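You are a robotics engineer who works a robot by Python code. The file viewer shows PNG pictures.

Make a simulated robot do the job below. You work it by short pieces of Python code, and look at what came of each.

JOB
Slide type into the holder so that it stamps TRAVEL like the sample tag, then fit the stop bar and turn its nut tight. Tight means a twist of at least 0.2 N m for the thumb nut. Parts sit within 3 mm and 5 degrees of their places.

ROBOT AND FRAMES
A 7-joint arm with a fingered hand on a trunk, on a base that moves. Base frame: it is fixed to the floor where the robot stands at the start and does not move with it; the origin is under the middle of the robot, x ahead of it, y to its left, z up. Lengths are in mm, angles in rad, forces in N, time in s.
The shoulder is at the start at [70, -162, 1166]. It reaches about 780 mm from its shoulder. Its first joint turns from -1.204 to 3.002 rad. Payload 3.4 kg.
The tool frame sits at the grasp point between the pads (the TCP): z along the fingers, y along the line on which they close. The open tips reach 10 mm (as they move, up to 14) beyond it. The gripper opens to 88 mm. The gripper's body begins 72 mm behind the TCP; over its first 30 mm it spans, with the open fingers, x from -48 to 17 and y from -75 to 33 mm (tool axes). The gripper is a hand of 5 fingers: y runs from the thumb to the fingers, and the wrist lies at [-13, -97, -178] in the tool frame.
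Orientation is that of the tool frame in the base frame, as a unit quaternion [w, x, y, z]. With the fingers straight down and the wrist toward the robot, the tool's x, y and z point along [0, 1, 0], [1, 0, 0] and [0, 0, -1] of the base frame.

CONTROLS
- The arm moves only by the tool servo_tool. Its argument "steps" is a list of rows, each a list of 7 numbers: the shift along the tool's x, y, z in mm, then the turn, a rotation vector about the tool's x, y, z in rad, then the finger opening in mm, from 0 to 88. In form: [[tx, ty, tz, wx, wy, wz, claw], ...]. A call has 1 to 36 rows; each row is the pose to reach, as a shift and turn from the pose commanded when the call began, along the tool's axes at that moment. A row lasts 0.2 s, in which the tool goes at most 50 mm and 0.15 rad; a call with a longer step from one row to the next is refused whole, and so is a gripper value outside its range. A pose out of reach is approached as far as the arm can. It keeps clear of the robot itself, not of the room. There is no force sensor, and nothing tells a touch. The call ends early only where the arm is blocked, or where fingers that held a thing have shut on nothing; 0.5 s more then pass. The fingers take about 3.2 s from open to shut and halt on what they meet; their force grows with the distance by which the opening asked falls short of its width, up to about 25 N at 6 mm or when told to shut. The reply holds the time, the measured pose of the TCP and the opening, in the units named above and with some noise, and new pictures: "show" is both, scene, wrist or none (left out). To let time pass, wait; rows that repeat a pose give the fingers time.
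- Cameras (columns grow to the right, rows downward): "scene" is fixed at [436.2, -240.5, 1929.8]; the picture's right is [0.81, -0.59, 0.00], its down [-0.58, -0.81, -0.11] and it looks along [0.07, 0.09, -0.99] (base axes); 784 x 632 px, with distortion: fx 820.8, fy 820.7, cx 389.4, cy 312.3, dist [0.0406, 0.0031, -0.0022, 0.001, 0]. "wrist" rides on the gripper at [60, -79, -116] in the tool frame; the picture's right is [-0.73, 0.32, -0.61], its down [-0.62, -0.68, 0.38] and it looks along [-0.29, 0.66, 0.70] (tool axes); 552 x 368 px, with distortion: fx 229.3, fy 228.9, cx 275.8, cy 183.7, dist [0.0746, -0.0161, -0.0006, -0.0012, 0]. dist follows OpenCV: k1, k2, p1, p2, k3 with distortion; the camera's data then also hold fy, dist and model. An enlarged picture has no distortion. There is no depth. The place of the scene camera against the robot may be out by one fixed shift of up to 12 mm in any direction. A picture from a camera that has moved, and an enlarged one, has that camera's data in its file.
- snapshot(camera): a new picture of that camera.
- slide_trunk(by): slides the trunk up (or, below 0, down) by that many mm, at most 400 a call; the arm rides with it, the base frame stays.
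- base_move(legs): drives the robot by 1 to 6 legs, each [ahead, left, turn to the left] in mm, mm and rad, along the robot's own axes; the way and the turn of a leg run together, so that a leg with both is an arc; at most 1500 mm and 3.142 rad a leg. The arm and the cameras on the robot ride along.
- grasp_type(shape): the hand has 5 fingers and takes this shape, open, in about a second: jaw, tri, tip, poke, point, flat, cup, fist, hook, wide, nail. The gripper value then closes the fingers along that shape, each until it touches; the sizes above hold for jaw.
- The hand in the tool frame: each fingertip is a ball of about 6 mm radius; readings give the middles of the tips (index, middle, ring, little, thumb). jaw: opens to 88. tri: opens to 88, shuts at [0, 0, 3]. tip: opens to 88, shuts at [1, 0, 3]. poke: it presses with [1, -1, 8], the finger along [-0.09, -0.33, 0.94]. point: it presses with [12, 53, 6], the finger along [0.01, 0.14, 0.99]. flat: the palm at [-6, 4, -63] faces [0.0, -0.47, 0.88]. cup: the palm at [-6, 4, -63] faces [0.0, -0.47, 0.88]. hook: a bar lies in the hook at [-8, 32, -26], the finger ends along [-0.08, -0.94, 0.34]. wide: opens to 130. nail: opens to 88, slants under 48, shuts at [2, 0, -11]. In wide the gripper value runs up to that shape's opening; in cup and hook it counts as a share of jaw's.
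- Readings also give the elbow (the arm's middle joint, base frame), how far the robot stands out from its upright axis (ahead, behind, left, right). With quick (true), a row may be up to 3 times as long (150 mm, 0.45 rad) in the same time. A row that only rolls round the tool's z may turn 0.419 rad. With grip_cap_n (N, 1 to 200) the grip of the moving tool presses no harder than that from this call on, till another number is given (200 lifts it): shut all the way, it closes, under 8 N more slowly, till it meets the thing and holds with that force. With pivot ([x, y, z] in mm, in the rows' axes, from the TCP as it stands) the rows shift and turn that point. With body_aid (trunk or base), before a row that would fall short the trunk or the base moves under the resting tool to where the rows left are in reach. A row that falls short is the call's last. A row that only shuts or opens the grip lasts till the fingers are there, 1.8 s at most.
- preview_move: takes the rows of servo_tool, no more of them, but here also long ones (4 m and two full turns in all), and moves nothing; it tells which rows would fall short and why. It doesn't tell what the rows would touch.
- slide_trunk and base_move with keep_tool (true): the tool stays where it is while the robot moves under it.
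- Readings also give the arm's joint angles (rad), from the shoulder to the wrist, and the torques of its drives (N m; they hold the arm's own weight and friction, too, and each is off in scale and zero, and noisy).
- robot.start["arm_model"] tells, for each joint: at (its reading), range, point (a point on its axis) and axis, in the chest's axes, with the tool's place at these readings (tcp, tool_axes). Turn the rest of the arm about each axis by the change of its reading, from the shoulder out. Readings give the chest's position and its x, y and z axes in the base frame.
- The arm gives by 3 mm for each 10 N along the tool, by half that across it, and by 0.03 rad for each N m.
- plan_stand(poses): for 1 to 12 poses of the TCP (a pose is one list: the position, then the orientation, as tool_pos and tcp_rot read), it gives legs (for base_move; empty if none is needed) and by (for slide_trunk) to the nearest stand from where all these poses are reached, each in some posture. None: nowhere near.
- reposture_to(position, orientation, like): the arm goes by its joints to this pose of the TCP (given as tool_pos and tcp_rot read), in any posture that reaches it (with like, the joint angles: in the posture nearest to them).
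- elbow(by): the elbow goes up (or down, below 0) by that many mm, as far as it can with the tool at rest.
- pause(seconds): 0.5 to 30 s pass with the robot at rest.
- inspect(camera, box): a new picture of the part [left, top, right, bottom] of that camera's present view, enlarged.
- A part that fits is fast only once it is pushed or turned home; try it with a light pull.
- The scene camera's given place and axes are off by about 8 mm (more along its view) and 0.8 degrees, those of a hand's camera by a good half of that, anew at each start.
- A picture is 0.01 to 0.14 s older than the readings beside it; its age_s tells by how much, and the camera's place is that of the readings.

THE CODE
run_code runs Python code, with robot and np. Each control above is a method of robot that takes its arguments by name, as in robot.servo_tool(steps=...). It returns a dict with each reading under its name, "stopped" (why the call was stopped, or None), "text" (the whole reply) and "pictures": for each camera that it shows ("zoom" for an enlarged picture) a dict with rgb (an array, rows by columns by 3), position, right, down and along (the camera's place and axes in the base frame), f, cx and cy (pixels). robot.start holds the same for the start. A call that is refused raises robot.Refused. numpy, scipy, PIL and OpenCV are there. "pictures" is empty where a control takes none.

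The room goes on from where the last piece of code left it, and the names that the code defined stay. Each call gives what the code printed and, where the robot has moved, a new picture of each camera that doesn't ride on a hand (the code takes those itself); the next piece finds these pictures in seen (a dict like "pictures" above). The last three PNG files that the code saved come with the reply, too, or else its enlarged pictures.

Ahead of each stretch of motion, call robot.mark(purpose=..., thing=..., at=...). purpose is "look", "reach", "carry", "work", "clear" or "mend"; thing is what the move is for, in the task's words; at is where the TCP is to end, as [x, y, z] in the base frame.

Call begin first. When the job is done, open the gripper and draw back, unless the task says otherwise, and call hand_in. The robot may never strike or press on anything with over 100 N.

Request:
begin()

```text
The code runs in /workdir/runs/start0.
time: 0.0
tool_pos: [309.0, 129.3, 1273.0]
tcp_rot: [0.0, 0.707, 0.707, 0.0]
opening: 87.4
shape: jaw
fingertips: [[4.8, 48.9, 3.0], [-9.3, 50.2, 3.0], [-22.7, 50.2, -0.2], [-36.3, 47.7, -15.8], [-0.5, -49.5, 1.8]]
joint angles: [2.834, 0.031, -1.688, 1.705, -0.974, 1.417, -1.553]
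joint torques: [5.14, 4.18, 1.01, -5.45, -0.42, 0.05, -0.05]
elbow: [168.2, -141.8, 1462.1]
trunk travel left (down, up): [-652.0, 288.0]
robot x, y, heading: [1.4, 1.6, -0.0]
stands out: [374.0, 261.0, 261.0, 261.0]
chest position: [13.2, -0.3, 1167.2]
chest axes: [[0.9999, 0.0, -0.0113], [0.0, 1.0, 0.0005], [0.0113, -0.0005, 0.9999]]
at 0 s; pictures: scene
```

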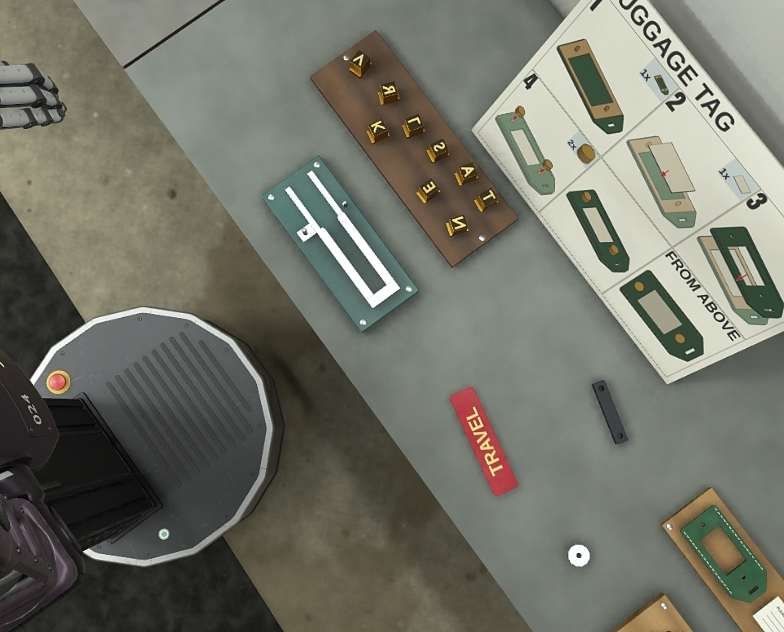

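```python
import cv2, json
from PIL import Image
print({k:(v if k not in('pictures','text') else None) for k,v in robot.start.items()})
print(robot.start['text'])
p=robot.start['pictures']['scene']; print({k:v for k,v in p.items() if k!='rgb'})
def save(pic,name): Image.fromarray(np.asarray(pic['rgb']).astype(np.uint8)).save(name)
r=robot.inspect(camera='scene',box=[250,145,430,340]); z1=r['pictures']['zoom']; print({k:v for k,v in z1.items() if k!='rgb'},z1['rgb'].shape); save(z1,'a.png')
r=robot.inspect(camera='scene',box=[300,20,530,275]); z2=r['pictures']['zoom']; save(z2,'b.png')
r=robot.inspect(camera='scene',box=[430,365,660,585]); z3=r['pictures']['zoom']; save(z3,'c.png')
```

```text
{'stopped': None, 'text': None, 'time': 0.0, 'tool_pos': [309.0, 129.3, 1273.0], 'tcp_rot': [0.0, 0.707, 0.707, 0.0], 'opening': 87.4, 'shape': 'jaw', 'fingertips': [[4.8, 48.9, 3.0], [-9.3, 50.2, 3.0], [-22.7, 50.2, -0.2], [-36.3, 47.7, -15.8], [-0.5, -49.5, 1.8]], 'joint angles': [2.834, 0.031, -1.688, 1.705, -0.974, 1.417, -1.553], 'joint torques': [5.14, 4.18, 1.01, -5.45, -0.42, 0.05, -0.05], 'elbow': [168.2, -141.8, 1462.1], 'trunk travel left (down, up)': [-652.0, 288.0], 'robot x, y, heading': [1.4, 1.6, -0.0], 'stands out': [374.0, 261.0, 261.0, 261.0], 'chest position': [13.2, -0.3, 1167.2], 'chest axes': [[0.9999, 0.0, -0.0113], [0.0, 1.0, 0.0005], [0.0113, -0.0005, 0.9999]], 'pictures': None, 'arm_model': {'at': [2.83494, 0.03142, -1.68843, 1.70536, -0.97477, 1.41703, -1.55264], 'range': [[-1.15192, 2.96706], [-0.40143, 2.56563], [-2.56563, 2.56563], [0.03491, 2.51327], [-2.86234, 2.86234], [-1.41372, 1.41372], [-3.00197, 3.00197]], 'point': [[56.8, -94.5, -0.7], [56.8, -161.1, -0.7], [83.8, -163.9, 87.9], [150.2, -142.3, 294.6], [165.6, -56.9, 310.5], [180.0, 118.5, 286.9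], [214.1, 118.4, 243.7]], 'axis': [[0.0, -1.0, 0.0005], [0.9567, -0.0002, -0.2911], [0.2909, -0.031, 0.9562], [-0.949, 0.1174, 0.2925], [0.0812, 0.9878, -0.1331], [-0.7848, -0.019, -0.6194], [0.6195, -0.0015, -0.785]], 'slides': [False, False, False, False, False, False, False], 'tcp': [280.9, 130.8, 111.2], 'tool_axes': [[0.0003, 1.0, -0.0017], [0.9997, -0.0003, 0.0224], [0.0224, -0.0017, -0.9997]]}}
time: 0.0
tool_pos: [309.0, 129.3, 1273.0]
tcp_rot: [0.0, 0.707, 0.707, 0.0]
opening: 87.4
shape: jaw
fingertips: [[4.8, 48.9, 3.0], [-9.3, 50.2, 3.0], [-22.7, 50.2, -0.2], [-36.3, 47.7, -15.8], [-0.5, -49.5, 1.8]]
joint angles: [2.834, 0.031, -1.688, 1.705, -0.974, 1.417, -1.553]
joint torques: [5.14, 4.18, 1.01, -5.45, -0.42, 0.05, -0.05]
elbow: [168.2, -141.8, 1462.1]
trunk travel left (down, up): [-652.0, 288.0]
robot x, y, heading: [1.4, 1.6, -0.0]
stands out: [374.0, 261.0, 261.0, 261.0]
chest position: [13.2, -0.3, 1167.2]
chest axes: [[0.9999, 0.0, -0.0113], [0.0, 1.0, 0.0005], [0.0113, -0.0005, 0.9999]]
{'position': array([ 436.2, -240.5, 1929.8]), 'right': array([ 0.8101, -0.5863,  0.    ]), 'down': array([-0.5827, -0.8051, -0.1109]), 'along': array([ 0.065 ,  0.0898, -0.9938]), 'f': 820.8, 'cx': 389.4, 'cy': 312.3, 'fy': 820.7, 'dist': array([ 0.0406,  0.0031, -0.0022,  0.001 ,  0.    ]), 'model': 'radial', 'age_s': 0.118}
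{'position': array([ 436.2, -240.5, 1929.8]), 'right': array([ 0.8101, -0.5863,  0.    ]), 'down': array([-0.5827, -0.8051, -0.1109]), 'along': array([ 0.065 ,  0.0898, -0.9938]), 'f': 2684.7, 'cx': 553.4, 'cy': 545.5, 'age_s': 0.118} (636, 784, 3)
at 0 s; pictures: a.png, b.png, c.png
```

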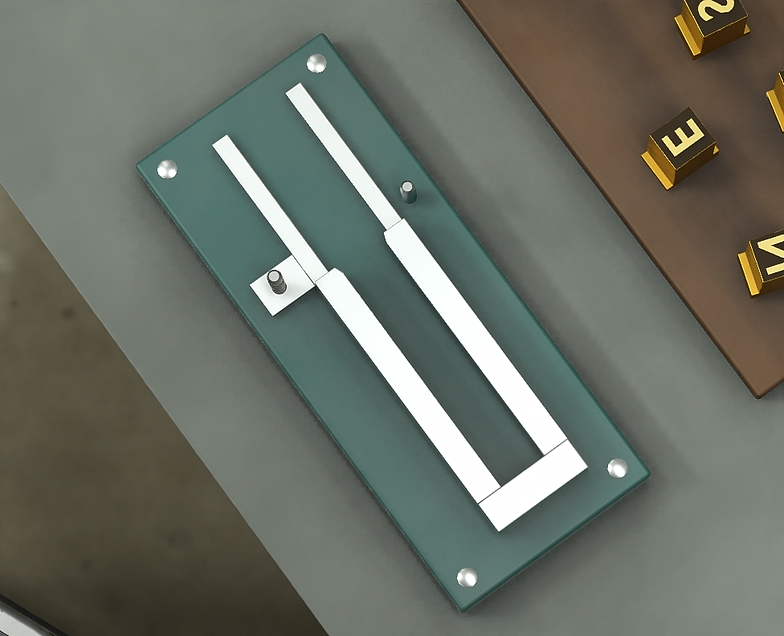

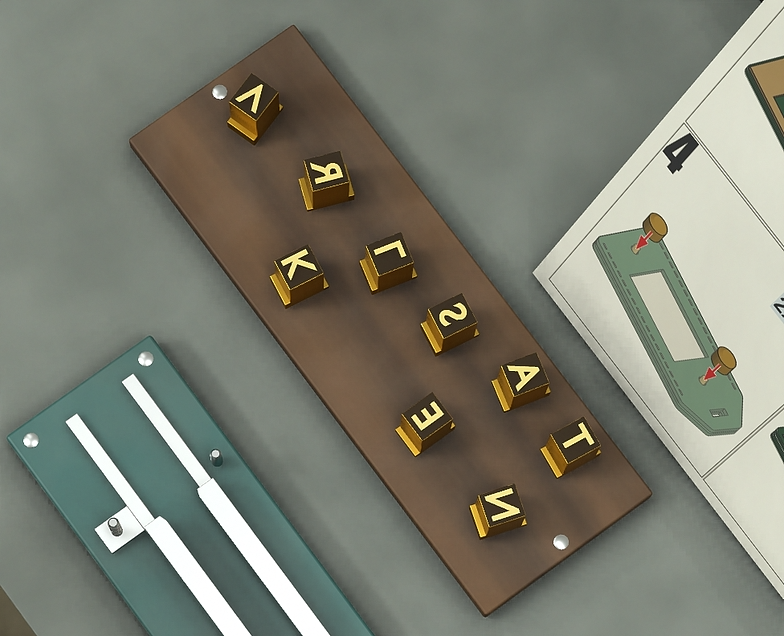

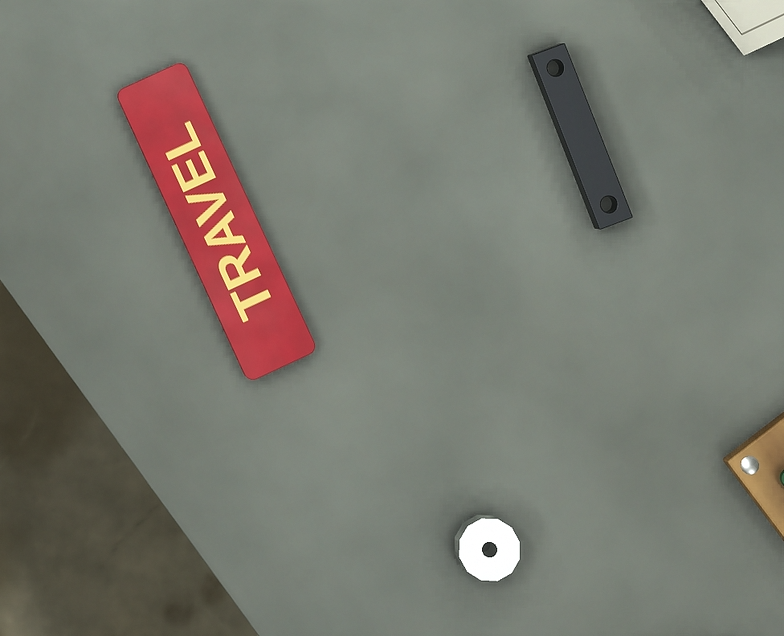

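```python
r=robot.snapshot(camera='wrist'); w0=r['pictures']['wrist']; print({k:v for k,v in w0.items() if k!='rgb'}); save(w0,'a.png')
r=robot.inspect(camera='scene',box=[275,160,375,260]); z4=r['pictures']['zoom']; save(z4,'b.png')
r=robot.inspect(camera='scene',box=[405,135,505,245]); z5=r['pictures']['zoom']; save(z5,'c.png')
print({k:v for k,v in z4.items() if k!='rgb'})
```

```text
{'position': array([ 231.6,  187.7, 1390.4]), 'right': array([ 0.3216, -0.7266,  0.6071]), 'down': array([-0.6819, -0.6226, -0.3838]), 'along': array([ 0.6568, -0.2906, -0.6957]), 'f': 229.3, 'cx': 275.8, 'cy': 183.7, 'fy': 228.9, 'dist': array([ 0.0746, -0.0161, -0.0006, -0.0012,  0.    ]), 'model': 'radial', 'age_s': 0.115}
{'position': array([ 436.2, -240.5, 1929.8]), 'right': array([ 0.8101, -0.5863,  0.    ]), 'down': array([-0.5827, -0.8051, -0.1109]), 'along': array([ 0.065 ,  0.0898, -0.9938]), 'f': 5238.1, 'cx': 802.5, 'cy': 969.5, 'age_s': 0.118}
at 0 s; pictures: a.png, b.png, c.png
```

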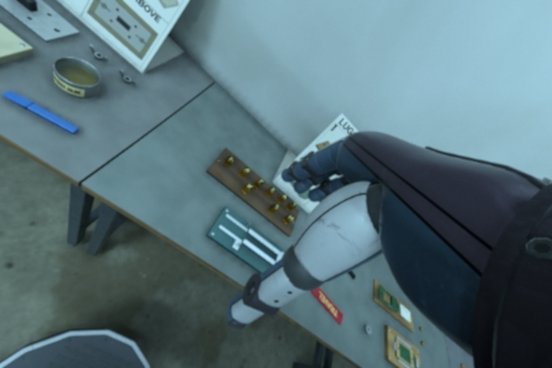

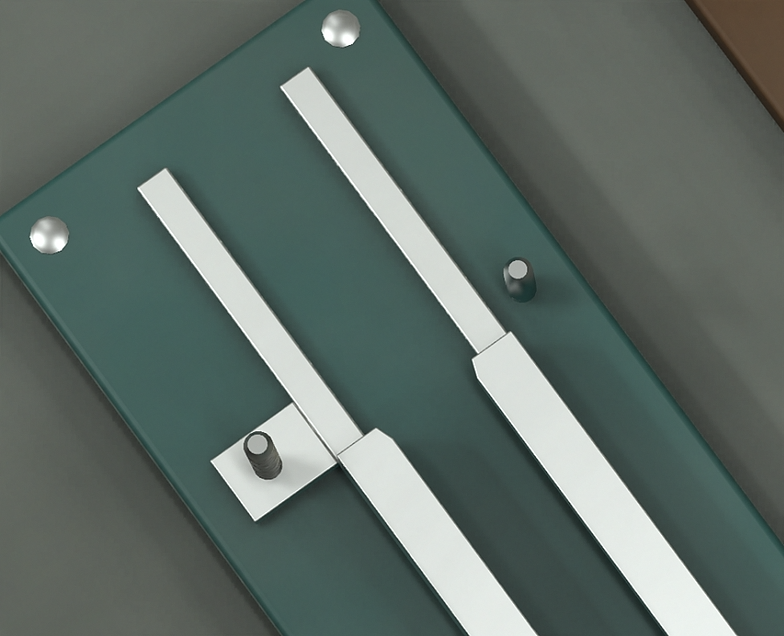

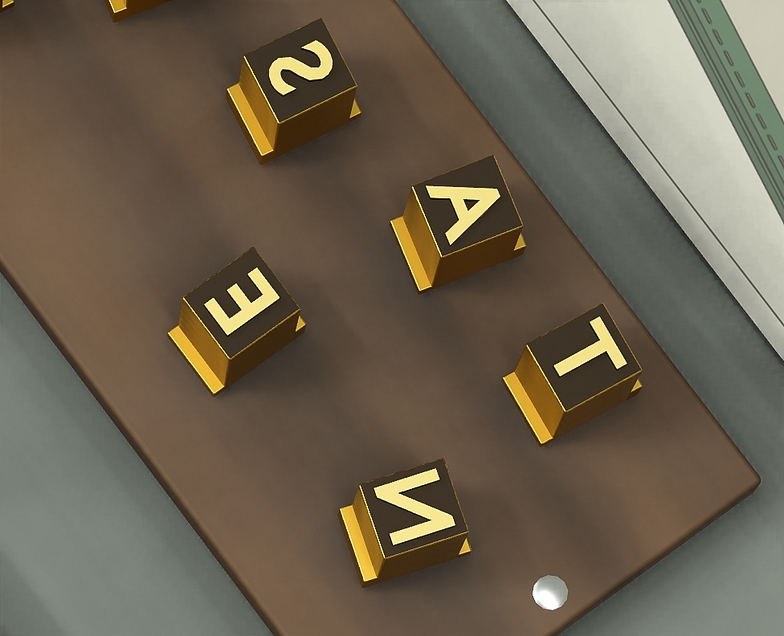

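```python
r=robot.inspect(camera='wrist',box=[195,195,300,275]); w1=r['pictures']['zoom']; save(w1,'a.png'); print({k:v for k,v in w1.items() if k!='rgb'},w1['rgb'].shape)
r=robot.inspect(camera='wrist',box=[195,145,315,240]); w2=r['pictures']['zoom']; save(w2,'b.png')
r=robot.inspect(camera='wrist',box=[305,255,425,345]); w3=r['pictures']['zoom']; save(w3,'c.png')
```

```text
{'position': array([ 231.6,  187.7, 1390.4]), 'right': array([ 0.3216, -0.7266,  0.6071]), 'down': array([-0.6819, -0.6226, -0.3838]), 'along': array([ 0.6568, -0.2906, -0.6957]), 'f': 1077.2, 'cx': 407.1, 'cy': -52.7, 'age_s': 0.115} (372, 552, 3)
at 0 s; pictures: a.png, b.png, c.png
```

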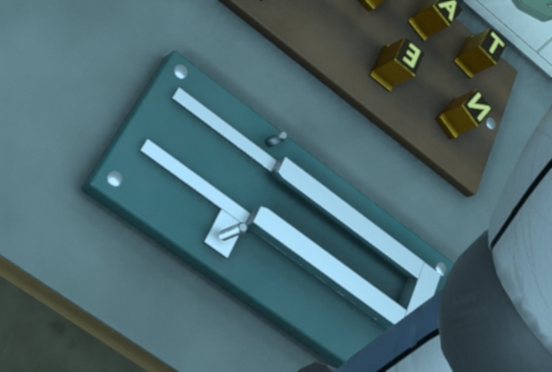

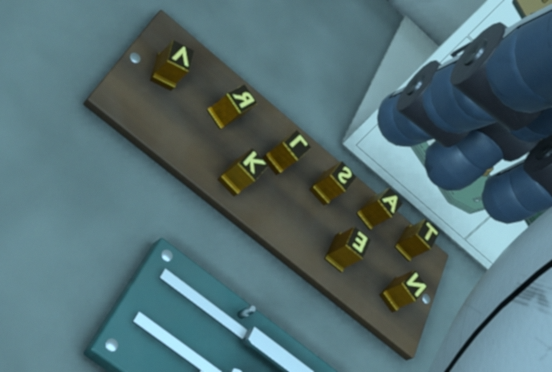

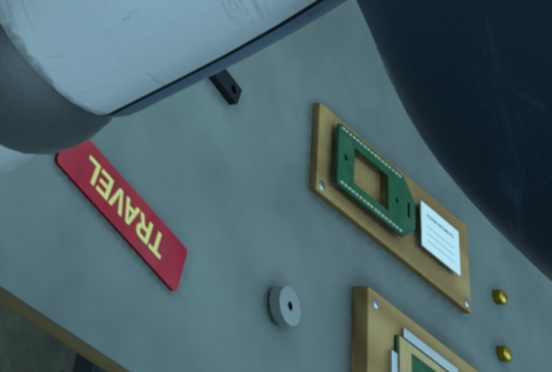

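```python
def ray(pic,u,v):
    if 'dist' in pic and pic.get('dist') is not None:
        K=np.array([[pic['f'],0,pic['cx']],[0,pic.get('fy',pic['f']),pic['cy']],[0,0,1]])
        x,y=cv2.undistortPoints(np.array([[[u,v]]],float),K,np.array(pic['dist']))[0,0]
    else:
        x=(u-pic['cx'])/pic['f']; y=(v-pic['cy'])/pic['f']
    d=np.array(pic['right'])*x+np.array(pic['down'])*y+np.array(pic['along'])
    return np.array(pic['position'],float), d/np.linalg.norm(d)
def tri(*obs):
    A=np.zeros((3,3));b=np.zeros(3);rs=[]
    for pic,u,v in obs:
        o,d=ray(pic,u,v);M=np.eye(3)-np.outer(d,d);A+=M;b+=M@o;rs.append((o,M))
    p=np.linalg.solve(A,b)
    return p.round(1),[round(float(np.linalg.norm(M@(p-o))),1) for o,M in rs]
def onz(pic,u,v,z):
    o,d=ray(pic,u,v); return o+d*(z-o[2])/d[2]
def proj(pic,P):
    q=np.array(P,float)-pic['position']; c=np.array([q@pic['right'],q@pic['down'],q@pic['along']])
    if pic.get('dist') is not None:
        K=np.array([[pic['f'],0,pic['cx']],[0,pic.get('fy',pic['f']),pic['cy']],[0,0,1]])
        return cv2.projectPoints(c.reshape(1,3),np.zeros(3),np.zeros(3),K,np.array(pic['dist']))[0][0,0]
    return np.array([pic['cx']+pic['f']*c[0]/c[2],pic['cy']+pic['f']*c[1]/c[2]])
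print('rivet1',tri((z1,316.5,63),(w1,181,72)))
print('rivet2',tri((z1,167,169),(w1,114,179)))
print('rivet3',tri((z1,617.5,468),(w1,441,268)))
print('studtop',tri((z1,275,275),(w1,243,227)))
print('pintop',tri((z1,407,186),(w1,283,135)))
print('E',tri((z2,428,413),(w1,411,55)))
print('N',tri((z2,501,503),(w1,479,103)))
print('V',tri((z2,252,97),(w2,180,53)))
print('trayriv',tri((z2,219.5,92),(w2,135,58)))
print('trayriv',tri((z2,561,542),(w2,427,298)))
print('nut',tri((z3,489.5,549.5),(w3,290,306)))
print('barhole',tri((z3,608,204),(w3,234,89)))
print('tagcorner',tri((z3,250,379),(w3,175,291)))
```

```text
rivet1 (array([538.9,  65.8, 875.3]), [5.0, 5.0])
rivet2 (array([465.6,  66.2, 875.8]), [4.0, 4.0])
rivet3 (array([ 540.3, -137.4,  871.6]), [4.8, 4.8])
studtop (array([4.745e+02, 3.000e-01, 8.976e+02]), [4.3, 4.3])
pintop (array([5.375e+02, 3.000e-01, 8.891e+02]), [4.8, 4.8])
E (array([636.3, -49.3, 895.6]), [6.5, 6.5])
N (array([ 639.4, -108.1,  896.4]), [5.2, 5.2])
V (array([662.9, 140. , 897.5]), [5.2, 5.2])
trayriv (array([655.7, 161.4, 870.9]), [6.2, 6.2])
trayriv (array([ 657.5, -139.8,  867.8]), [6.0, 6.0])
nut (array([ 512.3, -535.8,  865.1]), [6.4, 6.4])
barhole (array([ 645.6, -449.5,  861.9]), [7.0, 7.0])
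tagcorner (array([ 472.5, -417.2,  856.7]), [5.5, 5.5])
at 0 s; pictures: none, as the robot has not moved
```

```python
def ortho(pic,xr,yr,z,s=4,grid=10):
    # image: up = +x, right = -y
    H=int((xr[1]-xr[0])*s);W=int((yr[1]-yr[0])*s)
    X=xr[1]-(np.arange(H)+.5)/s;Y=yr[1]-(np.arange(W)+.5)/s
    XX,YY=np.meshgrid(X,Y,indexing='ij')
    q=np.stack([XX,YY,np.full_like(XX,z)],-1)-pic['position']
    c=np.stack([q@pic['right'],q@pic['down'],q@pic['along']],-1)
    x=c[...,0]/c[...,2];y=c[...,1]/c[...,2]
    if pic.get('dist') is not None:
        k1,k2,p1,p2,k3=pic['dist'];r2=x*x+y*y;f=1+k1*r2+k2*r2*r2
        x,y=x*f+2*p1*x*y+p2*(r2+2*x*x),y*f+p1*(r2+2*y*y)+2*p2*x*y
    u=pic['cx']+pic['f']*x;v=pic['cy']+pic.get('fy',pic['f'])*y
    im=cv2.remap(np.asarray(pic['rgb']).astype(np.uint8),u.astype(np.float32),v.astype(np.float32),cv2.INTER_CUBIC)
    im=np.ascontiguousarray(im)
    if grid:
        for gx in np.arange(np.ceil(xr[0]/grid)*grid,xr[1],grid):
            r=int((xr[1]-gx)*s);cv2.line(im,(0,r),(8,r),(255,255,0),1);cv2.putText(im,'%d'%gx,(10,r+4),0,0.35,(255,255,0),1)
        for gy in np.arange(np.ceil(yr[0]/grid)*grid,yr[1],grid):
            cc=int((yr[1]-gy)*s);cv2.line(im,(cc,0),(cc,8),(255,255,0),1);cv2.putText(im,'%d'%gy,(cc-12,20),0,0.3,(255,255,0),1)
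    return im
Image.fromarray(ortho(z2,(600,720),(-165,185),897,s=3.5)).save('a.png')
Image.fromarray(ortho(z1,(440,570),(-165,90),878,s=4.5)).save('b.png')
r=robot.inspect(camera='scene',box=[335,42,435,147]); z6=r['pictures']['zoom']; save(z6,'c.png')
```

```text
at 0 s; pictures: a.png, b.png, c.png
```

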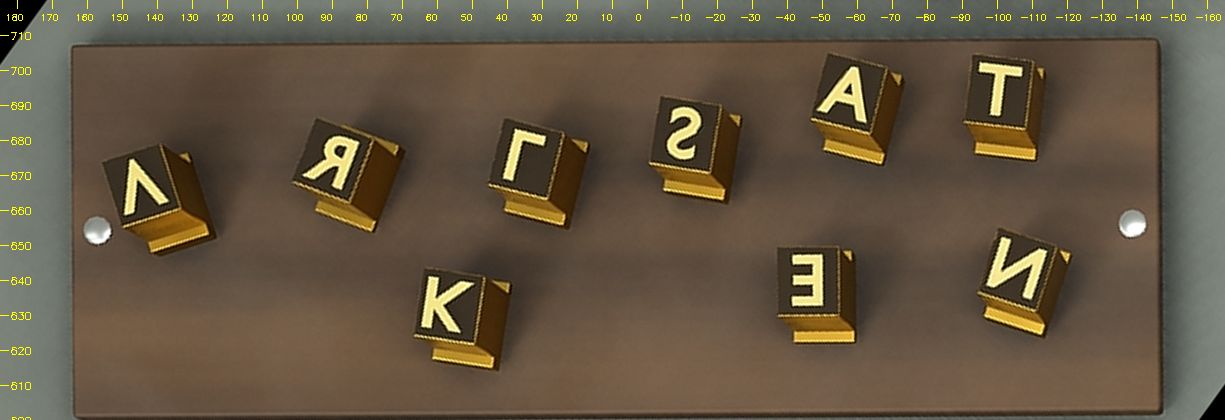

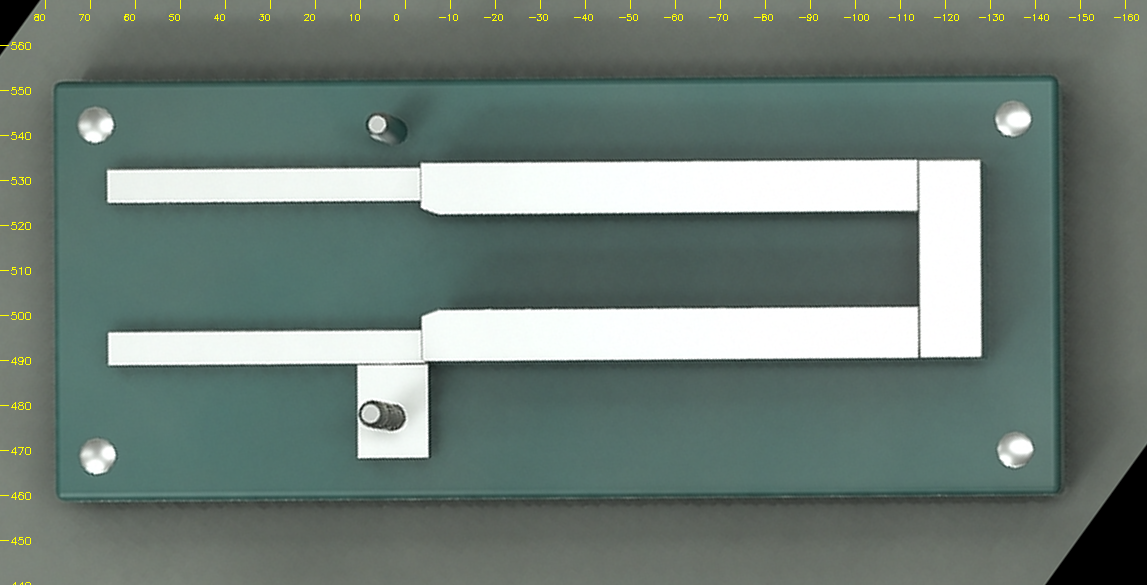

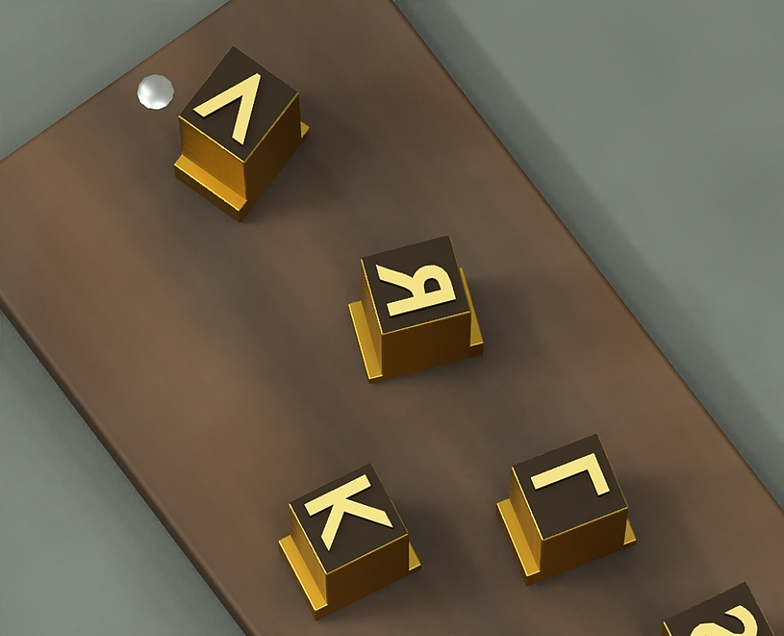

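```python
S0=robot.start['pictures']['scene']
for uv in [(125,68),(530,630),(472,131),(668,383)]: print(uv,onz(S0,*uv,860).round())
print('card corner',tri((z2,533,273),(w2,343,147)))
print('bar',onz(z3,555,67.5,868),onz(z3,608,204,868))
print('barcorners',[onz(z3,*uv,868).round(1) for uv in [(534,53),(565,43),(632,217),(600,229)]])
print('nut',onz(z3,489.5,549.5,868),onz(z3,458,549.5,868),onz(z3,521,549.5,868))
for i in range(4):
    r=robot.snapshot(camera='wrist'); print({k:v for k,v in r.items() if k not in('pictures','text')}, r['pictures']['wrist']['position'], r['pictures']['wrist']['along'])
print(r['text'])
import time
```

```text
(125, 68) [412. 332. 860.]
(530, 630) [ 414. -571.  860.]
(472, 131) [739. -11. 860.]
(668, 383) [ 744. -430.  860.]
card corner (array([732.4, -15.9, 862.2]), [8.2, 8.2])
bar [ 668.16219999 -383.73610503  868.        ] [ 650.54347707 -445.06699637  868.        ]
barcorners [array([ 664.5, -373.2,  868. ]), array([ 678.4, -377.7,  868. ]), array([ 655.7, -455.8,  868. ]), array([ 641. , -451.6,  868. ])]
nut [ 517.98636361 -532.54060356  868.        ] [ 506.89781161 -524.51539922  868.        ] [ 529.07491562 -540.56580791  868.        ]
{'stopped': None, 'taken': ''} [ 231.6  187.7 1390.4] [ 0.6568 -0.2906 -0.6957]
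{'stopped': None, 'taken': ''} [ 231.6  187.7 1390.4] [ 0.6568 -0.2906 -0.6957]
{'stopped': None, 'taken': ''} [ 231.6  187.7 1390.4] [ 0.6568 -0.2906 -0.6957]
{'stopped': None, 'taken': ''} [ 231.6  187.7 1390.4] [ 0.6568 -0.2906 -0.6957]
taken
at 0 s; pictures: none, as the robot has not moved
```

```python
from scipy.spatial.transform import Rotation as Rot
from scipy.optimize import least_squares
np.set_printoptions(precision=3,suppress=True,linewidth=150)
AM=robot.start['arm_model']
q_at=np.array(AM['at']);q_rng=np.array(AM['range']);Pj=np.array(AM['point']);Aj=np.array(AM['axis']);Aj/=np.linalg.norm(Aj,axis=1)[:,None]
def fk(q,chest=np.array([13.2,-0.3,1167.2]),cax=np.array(robot.start['chest axes']),full=False):
    R=np.eye(3);t=np.zeros(3);pts=[]
    for i in range(7):
        pts.append(R@Pj[i]+t)
        Ri=Rot.from_rotvec(Aj[i]*(q[i]-q_at[i])).as_matrix()
        t=t+R@(Pj[i]-Ri@Pj[i]);R=R@Ri
    C=np.array(cax).T
    p=C@(R@np.array(AM['tcp'])+t)+chest;Rt=C@R@np.array(AM['tool_axes']).T
    if full: return p,Rt,[C@x+chest for x in pts]
    return p,Rt
R0=np.array([[0,1,0],[1,0,0],[0,0,-1.]]).T
def Ryaw(deg): return Rot.from_euler('z',deg,degrees=True).as_matrix()@R0
def q2R(q): return Rot.from_quat([q[1],q[2],q[3],q[0]]).as_matrix()
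def R2q(R): x=Rot.from_matrix(R).as_quat(); return [float(x[3]),float(x[0]),float(x[1]),float(x[2])]
def ik(p,R,q0,chest):
    def f(q):
        a,B=fk(q,chest); return np.r_[(a-p),200*Rot.from_matrix(B@R.T).as_rotvec(),0.5*(q-q0)]
    s=least_squares(f,np.clip(q0,q_rng[:,0]+.031,q_rng[:,1]-.031),bounds=(q_rng[:,0]+.03,q_rng[:,1]-.03))
    return s.x,np.linalg.norm(s.fun[:6])
print(fk(np.array(robot.start['joint angles'])))
poses=[[695,-100,890,-3],[674,88,890,-22],[666,142,890,107],[511,20,890,-90],[673,35,890,78],[511,-105,890,0],[659,-414,866,-16],[510,2,880,90],[518,-532,866,-30],[477,2,890,90],[477,2,890,-90],[511,30,890,0]]
r=robot.plan_stand(poses=[p[:3]+R2q(Ryaw(p[3])) for p in poses]);print(r['text'])
```

```text
(array([ 295.174,  130.64 , 1275.014]), array([[-0.   ,  1.   ,  0.009],
       [ 1.   ,  0.   , -0.001],
       [-0.001,  0.009, -1.   ]]))
legs: [[300.0, 0.0, 0.0]]
by: 200.0
at 0 s; pictures: scene
```

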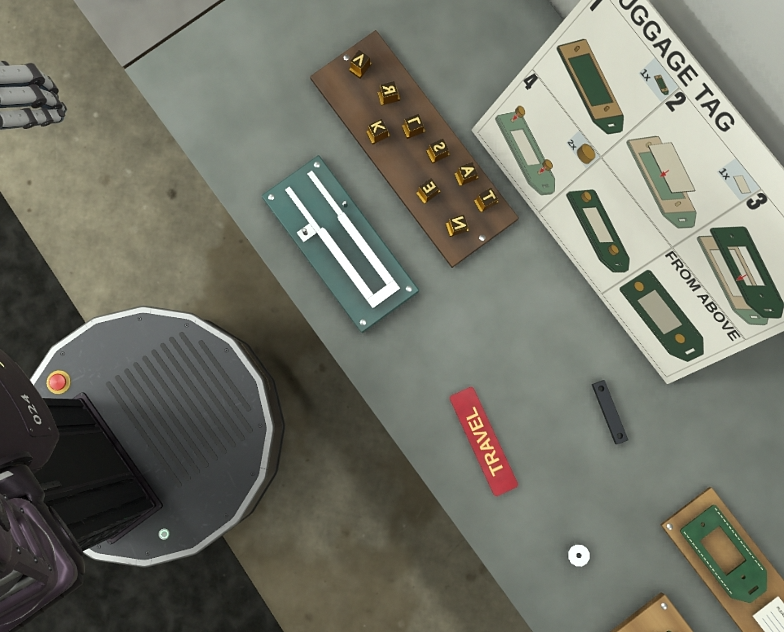

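```python
def rotm(a,t):
    K=np.array([[0,-a[2],a[1]],[a[2],0,-a[0]],[-a[1],a[0],0]]);return np.eye(3)+np.sin(t)*K+(1-np.cos(t))*K@K
TA=np.array(AM['tool_axes']).T;U,_,Vt=np.linalg.svd(TA);TA=U@Vt;TC=np.array(AM['tcp'])
CA=np.array(robot.start['chest axes']).T
def fkJ(q,chest,C=CA):
    R=np.eye(3);t=np.zeros(3);P=[];A=[]
    for i in range(7):
        P.append(R@Pj[i]+t);A.append(R@Aj[i]);Ri=rotm(Aj[i],q[i]-q_at[i]);t=t+R@(Pj[i]-Ri@Pj[i]);R=R@Ri
    p=R@TC+t;P=np.array(P);A=np.array(A)
    J=np.vstack([C@np.cross(A,p-P).T,200*C@A.T])
    return C@p+chest,C@R@TA,J,(C@P.T).T+chest
mid=q_rng.mean(1);half=(q_rng[:,1]-q_rng[:,0])/2
def ik2(p,R,q,chest,n=40,C=CA):
    q=q.copy()
    for k in range(n):
        a,B,J,_=fkJ(q,chest,C);e=np.r_[p-a,200*cv2.Rodrigues(R@B.T)[0].ravel()]
        ne=np.linalg.norm(e)
        if ne>60:e=e*60/ne
        Ji=J.T@np.linalg.inv(J@J.T+25*np.eye(6))
        m=half-np.abs(q-mid);g=-np.sign(q-mid)*np.exp(-m/0.2)*0.15
        q=np.clip(q+Ji@e+(np.eye(7)-Ji@J)@g*(k<n-4),q_rng[:,0],q_rng[:,1])
    return q,ne,(half-np.abs(q-mid)).min()
def yawrange(p,chest):
    q0,e,m=ik2(np.array(p,float),Ryaw(0),q_at,chest,120)
    if e>2: return None
    out=[]
    for s in(-1,1):
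        q=q0;last=0
        for y in range(10,230,10):
            q,e,m=ik2(np.array(p,float),Ryaw(s*y),q,chest,15)
            if e>2 or m<0.04:break
            last=s*y
        out.append(last)
    return out
pts=dict(T=[695,-100,890],V=[666,142,890],L=[673,35,890],load=[511,30,890],end=[511,-105,890],stud=[477,2,885],bar=[659,-414,866],nut=[518,-532,866])
for b in [(130,0,0),(130,100,0),(130,100,100),(200,100,0),(200,100,100),(200,100,200),(200,0,100),(250,100,150),(300,0,200),(200,180,120)]:
    ch=np.array([20,0,1167.])+b
    print(b,{k:yawrange(v,ch) for k,v in pts.items()})
```

```text
(130, 0, 0) {'T': [-80, 40], 'V': [-30, 60], 'L': [-60, 50], 'load': [-100, 80], 'end': None, 'stud': [-220, 0], 'bar': [-100, 0], 'nut': None}
(130, 100, 0) {'T': [-80, 30], 'V': [-60, 50], 'L': [-80, 50], 'load': [-220, 0], 'end': [0, 0], 'stud': None, 'bar': None, 'nut': None}
(130, 100, 100) {'T': [-90, 30], 'V': [-60, 50], 'L': [-80, 50], 'load': [0, 0], 'end': None, 'stud': None, 'bar': [0, 10], 'nut': None}
(200, 100, 0) {'T': [-90, 40], 'V': [-70, 70], 'L': [-90, 60], 'load': None, 'end': None, 'stud': None, 'bar': None, 'nut': None}
(200, 100, 100) {'T': [-110, 40], 'V': [-60, 70], 'L': [-90, 60], 'load': None, 'end': None, 'stud': None, 'bar': None, 'nut': None}
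(200, 100, 200) {'T': None, 'V': [-50, 10], 'L': None, 'load': None, 'end': None, 'stud': None, 'bar': [-100, 0], 'nut': None}
(200, 0, 100) {'T': [-90, 50], 'V': [-30, 70], 'L': [-60, 70], 'load': None, 'end': None, 'stud': None, 'bar': [-130, 0], 'nut': None}
(250, 100, 150) {'T': None, 'V': [-50, 10], 'L': None, 'load': None, 'end': None, 'stud': None, 'bar': [-140, 40], 'nut': None}
(300, 0, 200) {'T': None, 'V': [0, 20], 'L': [0, 0], 'load': None, 'end': None, 'stud': None, 'bar': [-20, 70], 'nut': [-10, 60]}
(200, 180, 120) {'T': [-120, 30], 'V': [-90, 70], 'L': [-110, 50], 'load': None, 'end': None, 'stud': None, 'bar': None, 'nut': None}
at 0 s; pictures: none, as the robot has not moved
```

```python
Sh=Pj[1].copy();Wr=Pj[5].copy()
def sub1(a,u,v):
    u=u-a*(a@u);v=v-a*(a@v);return np.arctan2(a@np.cross(u,v),u@v)
def dec3(a1,a2,a3,R):
    # R = R(a1,t1)R(a2,t2)R(a3,t3)
    v=R@a3;c=a1@a2
    al=(c*(a2@a3)-a1@v)/(c*c-1);be=(c*(a1@v)-a2@a3)/(c*c-1);cr=np.cross(a1,a2)
    g2=(1-al*al-be*be-2*al*be*c)/(cr@cr)
    if g2<0:return []
    out=[]
    for s in(1,-1):
        z=al*a1+be*a2+s*np.sqrt(g2)*cr
        t2=sub1(a2,a3,z);t1=sub1(a1,z,v)
        R3=(rotm(a1,t1)@rotm(a2,t2)).T@R;u=np.cross(a3,a2);t3=sub1(a3,u,R3@u);out.append(np.array([t1,t2,t3]))
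    return out
q4s=np.linspace(q_rng[3,0],q_rng[3,1],400)
W4=np.array([rotm(Aj[3],q-q_at[3])@(Wr-Pj[3])+Pj[3]-Sh for q in q4s]);D4=np.linalg.norm(W4,axis=1);i0=D4.argmax();print(D4.max(),q4s[i0],D4.min())
wrap=lambda a:(a+np.pi)%(2*np.pi)-np.pi
def allik(p,R,chest,C=CA,n=48):
    pc=C.T@(np.array(p,float)-chest);Rc=C.T@R@TA.T
    W=pc+Rc@(Wr-TC)-Sh;d=np.linalg.norm(W)
    if d>D4.max() or d<D4[-1]:return []
    q4=np.interp(d,D4[i0:][::-1],q4s[i0:][::-1]);R4=rotm(Aj[3],q4-q_at[3]);w=R4@(Wr-Pj[3])+Pj[3]-Sh
    ax=np.cross(w,W);Ra=rotm(ax/np.linalg.norm(ax),np.arctan2(np.linalg.norm(ax),w@W));out=[]
    for ps in np.linspace(-np.pi,np.pi,n,endpoint=False):
        Rs=rotm(W/d,ps)@Ra
        for a in dec3(*Aj[:3],Rs):
            qa=wrap(a+q_at[:3])
            if (np.abs(qa-mid[:3])>half[:3]).any():continue
            for b in dec3(*Aj[4:],(Rs@R4).T@Rc):
                q=np.r_[qa,q4,wrap(b+q_at[4:])];m=(half-np.abs(q-mid)).min()
                if m>0:out.append((m,q,C@(Sh+Rs@(Pj[3]-Sh))+chest))
    return sorted(out,key=lambda x:-x[0])
def yr(p,ch,tilt=None,C=CA):
    s=''
    for y in range(-180,181,15):
        o=allik(p,Ryaw(y) if tilt is None else Ryaw(y)@Rot.from_euler('x',tilt,degrees=True).as_matrix(),ch,C=C,n=24)
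        s+=('|' if y in(-90,0,90) else '')+('.' if not o else str(min(9,int(o[0][0]*10))))
    return s
for b in [(130,0,0),(130,100,0),(200,100,100),(200,100,200),(300,0,200)]:
    ch=np.array([20,0,1167.])+b;print(b)
    for k,v in pts.items():print('   %5s'%k,yr(v,ch))
```

```text
572.8984444658598 0.2026185714285714 234.90778480390014
(130, 0, 0)
       T ......|001122|456766|420....
       V ......|....01|234555|43.....
       L ......|.00113|245667|542....
    load 110000|000011|111223|4555321
     end 000000|000000|.00123|4443210
    stud 211111|001111|000011|2354422
     bar ...133|222356|78652.|.......
     nut .13544|445778|78531.|.......
(130, 100, 0)
       T ....0.|001123|567665|31.....
       V ......|.00113|245666|542....
       L ......|001122|355676|532....
    load 100000|000100|000112|3443221
     end 00....|0...0.|001234|5322000
    stud 211000|1100..|....01|2344222
     bar ....25|444567|763...|.......
     nut ...356|665897|63....|.......
(200, 100, 100)
       T ..00.0|001123|567886|5320...
       V ......|000111|234577|754310.
       L .....0|001002|245678|654210.
    load 221100|00...0|000112|3444422
     end 110000|....00|001233|4533321
    stud 211110|00.000|..0011|2334432
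     bar ...244|445799|885...|.......
     nut ..3566|676678|7.....|.......
(200, 100, 200)
       T ...101|011234|689987|53.....
       V ......|.00011|346777|7641...
       L .....0|010112|357988|7532...
    load 222110|0..023|344455|6665432
     end 22110.|..1233|344566|7645332
    stud 321100|..0123|333445|5665443
     bar .....3|567987|5.....|.......
     nut ....36|78875.|......|.......
(300, 0, 200)
       T 110010|000022|346678|7654321
       V ......|.....0|123456|554320.
       L 210000|0.0001|233578|7765422
    load 322110|...012|343334|4555543
     end 32100.|.00132|222233|4455443
    stud 332100|..0123|333333|3445543
     bar 133322|223579|999864|20...01
     nut 345544|455667|88631.|....023
at 0 s; pictures: none, as the robot has not moved
```

```python
need=[[695,-100,890,-3],[674,88,890,-22],[666,142,890,17],[673,35,890,-12],[511,35,890,0],[511,35,940,0],[511,-105,890,0],[511,35,890,180],[511,35,935,180],[511,-50,890,180],[659,-414,866,-16],[510,2,880,90],[518,-532,866,-20],[477,2,885,-20],[477,2,885,180]]
res=[]
for bx in (130,160,190,220,250):
  for by in (0,50,100):
    for bz in (160,200,240,275):
        ch=np.array([20+bx,by,1167.+bz]);ms=[]
        for p in need:
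            o=allik(p[:3],Ryaw(p[3]),ch,n=36);ms.append(o[0][0] if o else -1)
        res.append((min(ms),bx,by,bz,np.round(ms,2)))
for x in sorted(res,key=lambda x:-x[0])[:14]:print(x)
for uv in [(72,243),(95,252),(325,345)]: print(onz(w0,*uv,0).round())
r=robot.inspect(camera='wrist',box=[0,150,300,368]); save(r['pictures']['zoom'],'a.png')
```

```text
(np.float64(0.26039270368419887), 250, 50, 275, array([0.6 , 0.26, 0.49, 0.4 , 0.51, 0.42, 0.63, 0.34, 0.35, 0.34, 0.81, 0.86, 0.32, 0.42, 0.35]))
(np.float64(0.2480254667905335), 190, 50, 240, array([0.62, 0.25, 0.51, 0.34, 0.42, 0.31, 0.56, 0.33, 0.3 , 0.32, 0.75, 0.86, 0.58, 0.36, 0.37]))
(np.float64(0.24266400032655078), 160, 50, 240, array([0.7 , 0.31, 0.45, 0.41, 0.4 , 0.28, 0.53, 0.28, 0.24, 0.29, 0.49, 0.87, 0.36, 0.31, 0.32]))
(np.float64(0.222673672451994), 220, 0, 275, array([0.57, 0.22, 0.31, 0.34, 0.4 , 0.32, 0.61, 0.3 , 0.34, 0.33, 0.91, 0.88, 0.81, 0.37, 0.35]))
(np.float64(0.21786934402759783), 190, 0, 240, array([0.54, 0.22, 0.34, 0.33, 0.34, 0.24, 0.51, 0.3 , 0.31, 0.33, 1.  , 0.87, 0.98, 0.3 , 0.36]))
(np.float64(0.21625644265881894), 160, 0, 240, array([0.63, 0.22, 0.27, 0.4 , 0.36, 0.25, 0.49, 0.22, 0.25, 0.29, 0.83, 0.89, 0.89, 0.25, 0.32]))
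(np.float64(0.2124070044227806), 220, 50, 240, array([0.56, 0.21, 0.47, 0.32, 0.41, 0.32, 0.51, 0.35, 0.36, 0.33, 0.92, 0.78, 0.69, 0.36, 0.36]))
(np.float64(0.21127253939485335), 250, 50, 240, array([0.49, 0.21, 0.4 , 0.32, 0.47, 0.37, 0.47, 0.35, 0.35, 0.32, 1.04, 0.71, 0.77, 0.39, 0.34]))
(np.float64(0.20248884085962748), 220, 0, 240, array([0.47, 0.2 , 0.38, 0.28, 0.36, 0.28, 0.52, 0.33, 0.35, 0.35, 1.09, 0.81, 1.05, 0.29, 0.36]))
(np.float64(0.19873241537764486), 160, 50, 200, array([0.62, 0.29, 0.51, 0.33, 0.31, 0.2 , 0.38, 0.25, 0.24, 0.26, 0.84, 0.81, 0.79, 0.26, 0.29]))
(np.float64(0.18932897920478764), 190, 0, 275, array([0.63, 0.19, 0.25, 0.39, 0.41, 0.34, 0.6 , 0.24, 0.31, 0.3 , 0.75, 0.91, 0.72, 0.31, 0.33]))
(np.float64(0.18777370671772609), 190, 50, 200, array([0.53, 0.24, 0.48, 0.27, 0.31, 0.19, 0.4 , 0.3 , 0.3 , 0.31, 1.01, 0.71, 0.89, 0.28, 0.35]))
(np.float64(0.1861817076030161), 250, 0, 275, array([0.56, 0.19, 0.36, 0.31, 0.44, 0.37, 0.63, 0.32, 0.34, 0.34, 1.04, 0.89, 0.88, 0.34, 0.35]))
(np.float64(0.17872651322352295), 220, 0, 200, array([0.39, 0.18, 0.37, 0.21, 0.32, 0.19, 0.36, 0.35, 0.35, 0.36, 1.01, 0.65, 0.79, 0.26, 0.37]))
[462. 369.   0.]
[472. 275.   0.]
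[  664. -1263.     0.]
at 0 s; pictures: a.png
```

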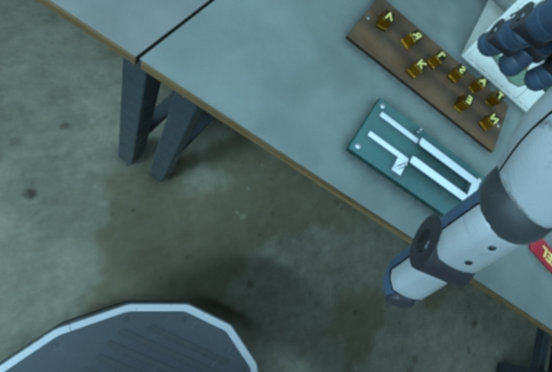

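```python
robot.mark(purpose='reach',thing='type T',at=[499,179,1273])
r=robot.slide_trunk(by=240,keep_tool=True);print(r['text'])
r=robot.base_move(legs=[[190,50,0]]);print(r['text'])
r=robot.grasp_type(shape='tip');print(r['text']);last=r
w=robot.snapshot(camera='wrist')['pictures']['wrist'];save(w,'a.png')
```

```text
time: 3.5
tool_pos: [310.4, 128.8, 1271.6]
tcp_rot: [0.0, 0.707, 0.707, -0.002]
opening: 87.4
shape: jaw
fingertips: [[4.8, 48.9, 3.0], [-9.3, 50.2, 3.0], [-22.7, 50.2, -0.2], [-36.3, 47.7, -15.8], [-0.5, -49.5, 1.8]]
joint angles: [2.726, -0.236, -1.911, 2.187, -1.382, 0.935, -0.867]
joint torques: [6.26, 5.97, 1.08, -3.89, -0.23, 0.5, -0.07]
elbow: [196.1, -60.1, 1643.3]
out of reach, approached as far as the arm can: row 1
trunk travel left (down, up): [-866.0, 74.0]
robot x, y, heading: [1.4, 1.6, -0.0]
stands out: [374.0, 261.0, 261.0, 261.0]
chest position: [14.6, -0.5, 1378.9]
chest axes: [[0.9999, 0.0, -0.0114], [0.0, 1.0, 0.0002], [0.0114, -0.0002, 0.9999]]
time: 5.8
tool_pos: [494.6, 178.6, 1272.6]
tcp_rot: [0.0, 0.708, 0.706, 0.0]
opening: 87.4
shape: jaw
fingertips: [[4.8, 48.9, 3.0], [-9.3, 50.2, 3.0], [-22.7, 50.2, -0.2], [-36.3, 47.7, -15.8], [-0.5, -49.5, 1.8]]
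joint angles: [2.697, -0.227, -1.946, 2.161, -1.395, 0.925, -0.904]
joint torques: [6.55, 5.72, 1.04, -3.61, -0.31, 0.38, -0.02]
elbow: [392.1, -16.2, 1636.1]
trunk travel left (down, up): [-863.0, 77.0]
robot x, y, heading: [188.6, 46.4, -0.004]
stands out: [372.0, 261.0, 261.0, 261.0]
chest position: [185.2, 48.2, 1376.1]
chest axes: [[1.0, -0.0016, 0.0001], [0.0016, 1.0, 0.0005], [-0.0001, -0.0005, 1.0]]
time: 6.7
tool_pos: [494.7, 178.8, 1272.7]
tcp_rot: [0.0, 0.708, 0.706, 0.0]
opening: 87.9
shape: tip
fingertips: [[-0.1, 49.2, 2.0], [-7.9, -2.6, -35.5], [-21.0, -6.9, -42.6], [-31.3, -6.4, -47.0], [-0.5, -49.5, 1.8]]
joint angles: [2.698, -0.229, -1.946, 2.161, -1.395, 0.925, -0.902]
joint torques: [6.23, 5.49, 0.83, -3.81, -0.26, 0.37, -0.02]
elbow: [392.1, -16.2, 1636.1]
trunk travel left (down, up): [-863.0, 77.0]
robot x, y, heading: [188.5, 46.4, -0.004]
stands out: [365.0, 261.0, 261.0, 261.0]
chest position: [185.5, 48.4, 1376.1]
chest axes: [[1.0, -0.0016, -0.0002], [0.0016, 1.0, 0.0003], [0.0002, -0.0003, 1.0]]
at 7 s; pictures: scene, a.png
```

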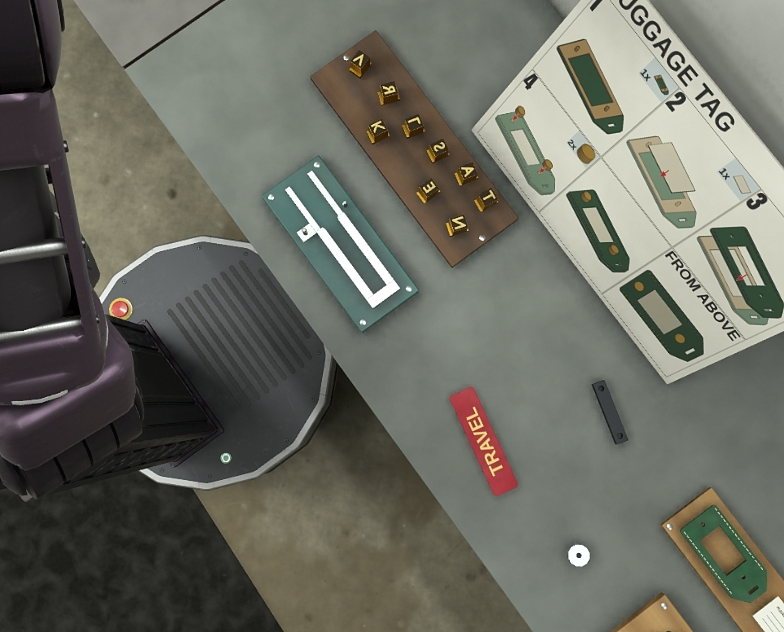

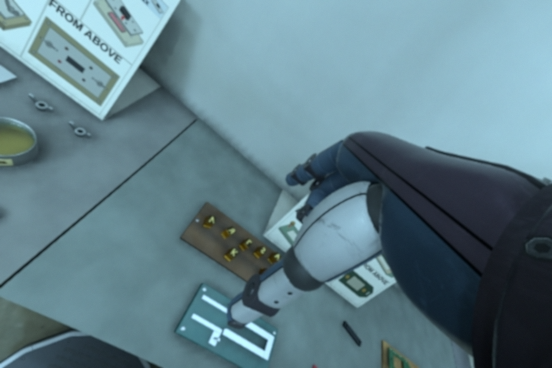

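```python
print(fkJ(np.array(last['joint angles']),np.array(last['chest position']),np.array(last['chest axes']).T)[:2])
CMD=dict(p=np.array(last['tool_pos'],float),R=q2R(last['tcp_rot']),g=88.0)
def mkrows(wps,step=40,rstep=0.13):
    # wps: list of (pos,R,opening[,step]) ; straight legs
    rows=[];p0,Rr,g0=CMD['p'],CMD['R'],CMD['g'];pa,Ra,ga=p0,Rr,g0;poses=[]
    for w in wps:
        pb=np.array(w[0],float);Rb=w[1] if w[1] is not None else Ra;gb=w[2] if w[2] is not None else ga;st=w[3] if len(w)>3 else step
        rv=Rot.from_matrix(Ra.T@Rb).as_rotvec()
        n=max(1,int(np.ceil(max(np.linalg.norm(pb-pa)/st,np.linalg.norm(rv)/rstep)-1e-9)))
        for k in range(1,n+1):
            s=k/n;p=pa+(pb-pa)*s;R=Ra@Rot.from_rotvec(rv*s).as_matrix()
            rows.append([float(x) for x in np.r_[Rr.T@(p-p0),Rot.from_matrix(Rr.T@R).as_rotvec(),ga+(gb-ga)*s]]);poses.append((p,R,ga+(gb-ga)*s))
        pa,Ra,ga=pb,Rb,gb
    return rows,poses
LOG=[]
def yawof(R): return np.degrees(np.arctan2(R[1,1],R[0,1]))
def report(r):
    R=q2R(r['tcp_rot'])
    print('t',r['time'],'pos',r['tool_pos'],'err',(np.array(r['tool_pos'])-CMD['p']).round(1),'rerr(deg)',np.degrees(Rot.from_matrix(R@CMD['R'].T).as_rotvec()).round(2),'yaw %.1f'%yawof(R),'open',r['opening'],'stopped',r['stopped'])
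    print('   q',r['joint angles'],'tq',r['joint torques'],'tips',r['fingertips'][0],r['fingertips'][4],'chest',r['chest position'],r['chest axes'][2])
    for l in r['text'].split('\n'):
        if not any(l.startswith(k) for k in ['time','tool_pos','tcp_rot','opening','shape','fingertips','joint ','elbow','trunk tr','robot x','stands out','chest']):print('   !!',l)
def go(wps,step=40,rstep=0.13,quiet=False,**kw):
    global last
    rows,poses=mkrows(wps,step,rstep)
    r=robot.servo_tool(steps=rows,**kw);last=r
    CMD['p'],CMD['R'],CMD['g']=poses[-1]
    LOG.append((dict(CMD),{k:v for k,v in r.items() if k!='pictures'}))
    if not quiet:report(r)
    return r
def prev(wps,step=200,rstep=0.5):
    rows,_=mkrows(wps,step,rstep);print(len(rows),robot.preview_move(steps=rows)['text'])
def zoomat(cam,base,P,size):
    u,v=proj(base,P);H,W=base['rgb'].shape[:2];hw=size/2;hh=hw*H/W
    if not(0<u<W and 0<v<H):return None
    u=np.clip(u,hw,W-hw);v=np.clip(v,hh,H-hh)
    return robot.inspect(camera=cam,box=[int(round(u-hw)),int(round(v-hh)),int(round(u+hw)),int(round(v+hh))])['pictures']['zoom']
LET=dict(T=[695,-101,897],A=[693,-57,897],S=[682,-10,897],L=[675,34,897],R=[674,88,897],V=[667,143,897],K=[633,56,897],E=[640,-46,897],N=[643,-106,897])
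t0=time.time()
SZ={k:zoomat('scene',S0,v,130) for k,v in LET.items()}
for k,v in dict(h1=[511,35,878],h2=[511,-100,878],bar=[659,-414,868],nut=[518,-532,868],tag=[480,-360,861]).items():SZ[k]=zoomat('scene',S0,v,130)
print(time.time()-t0,SZ['T']['f'])
prev([([540,40,1010],Ryaw(0),60),([695,-100,940],Ryaw(-3),40),([695,-100,890],None,40),([511,35,930],Ryaw(0),40),([511,-105,890],None,40)])
save(SZ['bar'],'a.png');save(SZ['nut'],'b.png')
```

```text
(array([ 481.64 ,  178.751, 1273.91 ]), array([[ 0.002,  1.   ,  0.011],
       [ 1.   , -0.002, -0.   ],
       [-0.   ,  0.011, -1.   ]]))
13.818734645843506 4962.6
8 would fall short: row 6, 7, 8 (row 6: joint 5 at its end (1 is at the shoulder); short by 113.0 mm and 0.035 rad; another posture of the arm reaches the last pose; with body_aid the robot looks for a place from which the rows are in reach)
fingertips at the last pose, as now bent (base frame): [[560.0, -106.0, 888.0], [508.0, -114.0, 925.0], [505.0, -127.0, 932.0], [504.0, -137.0, 937.0], [461.0, -106.0, 889.0]]
at 7 s; pictures: scene, a.png, b.png
```

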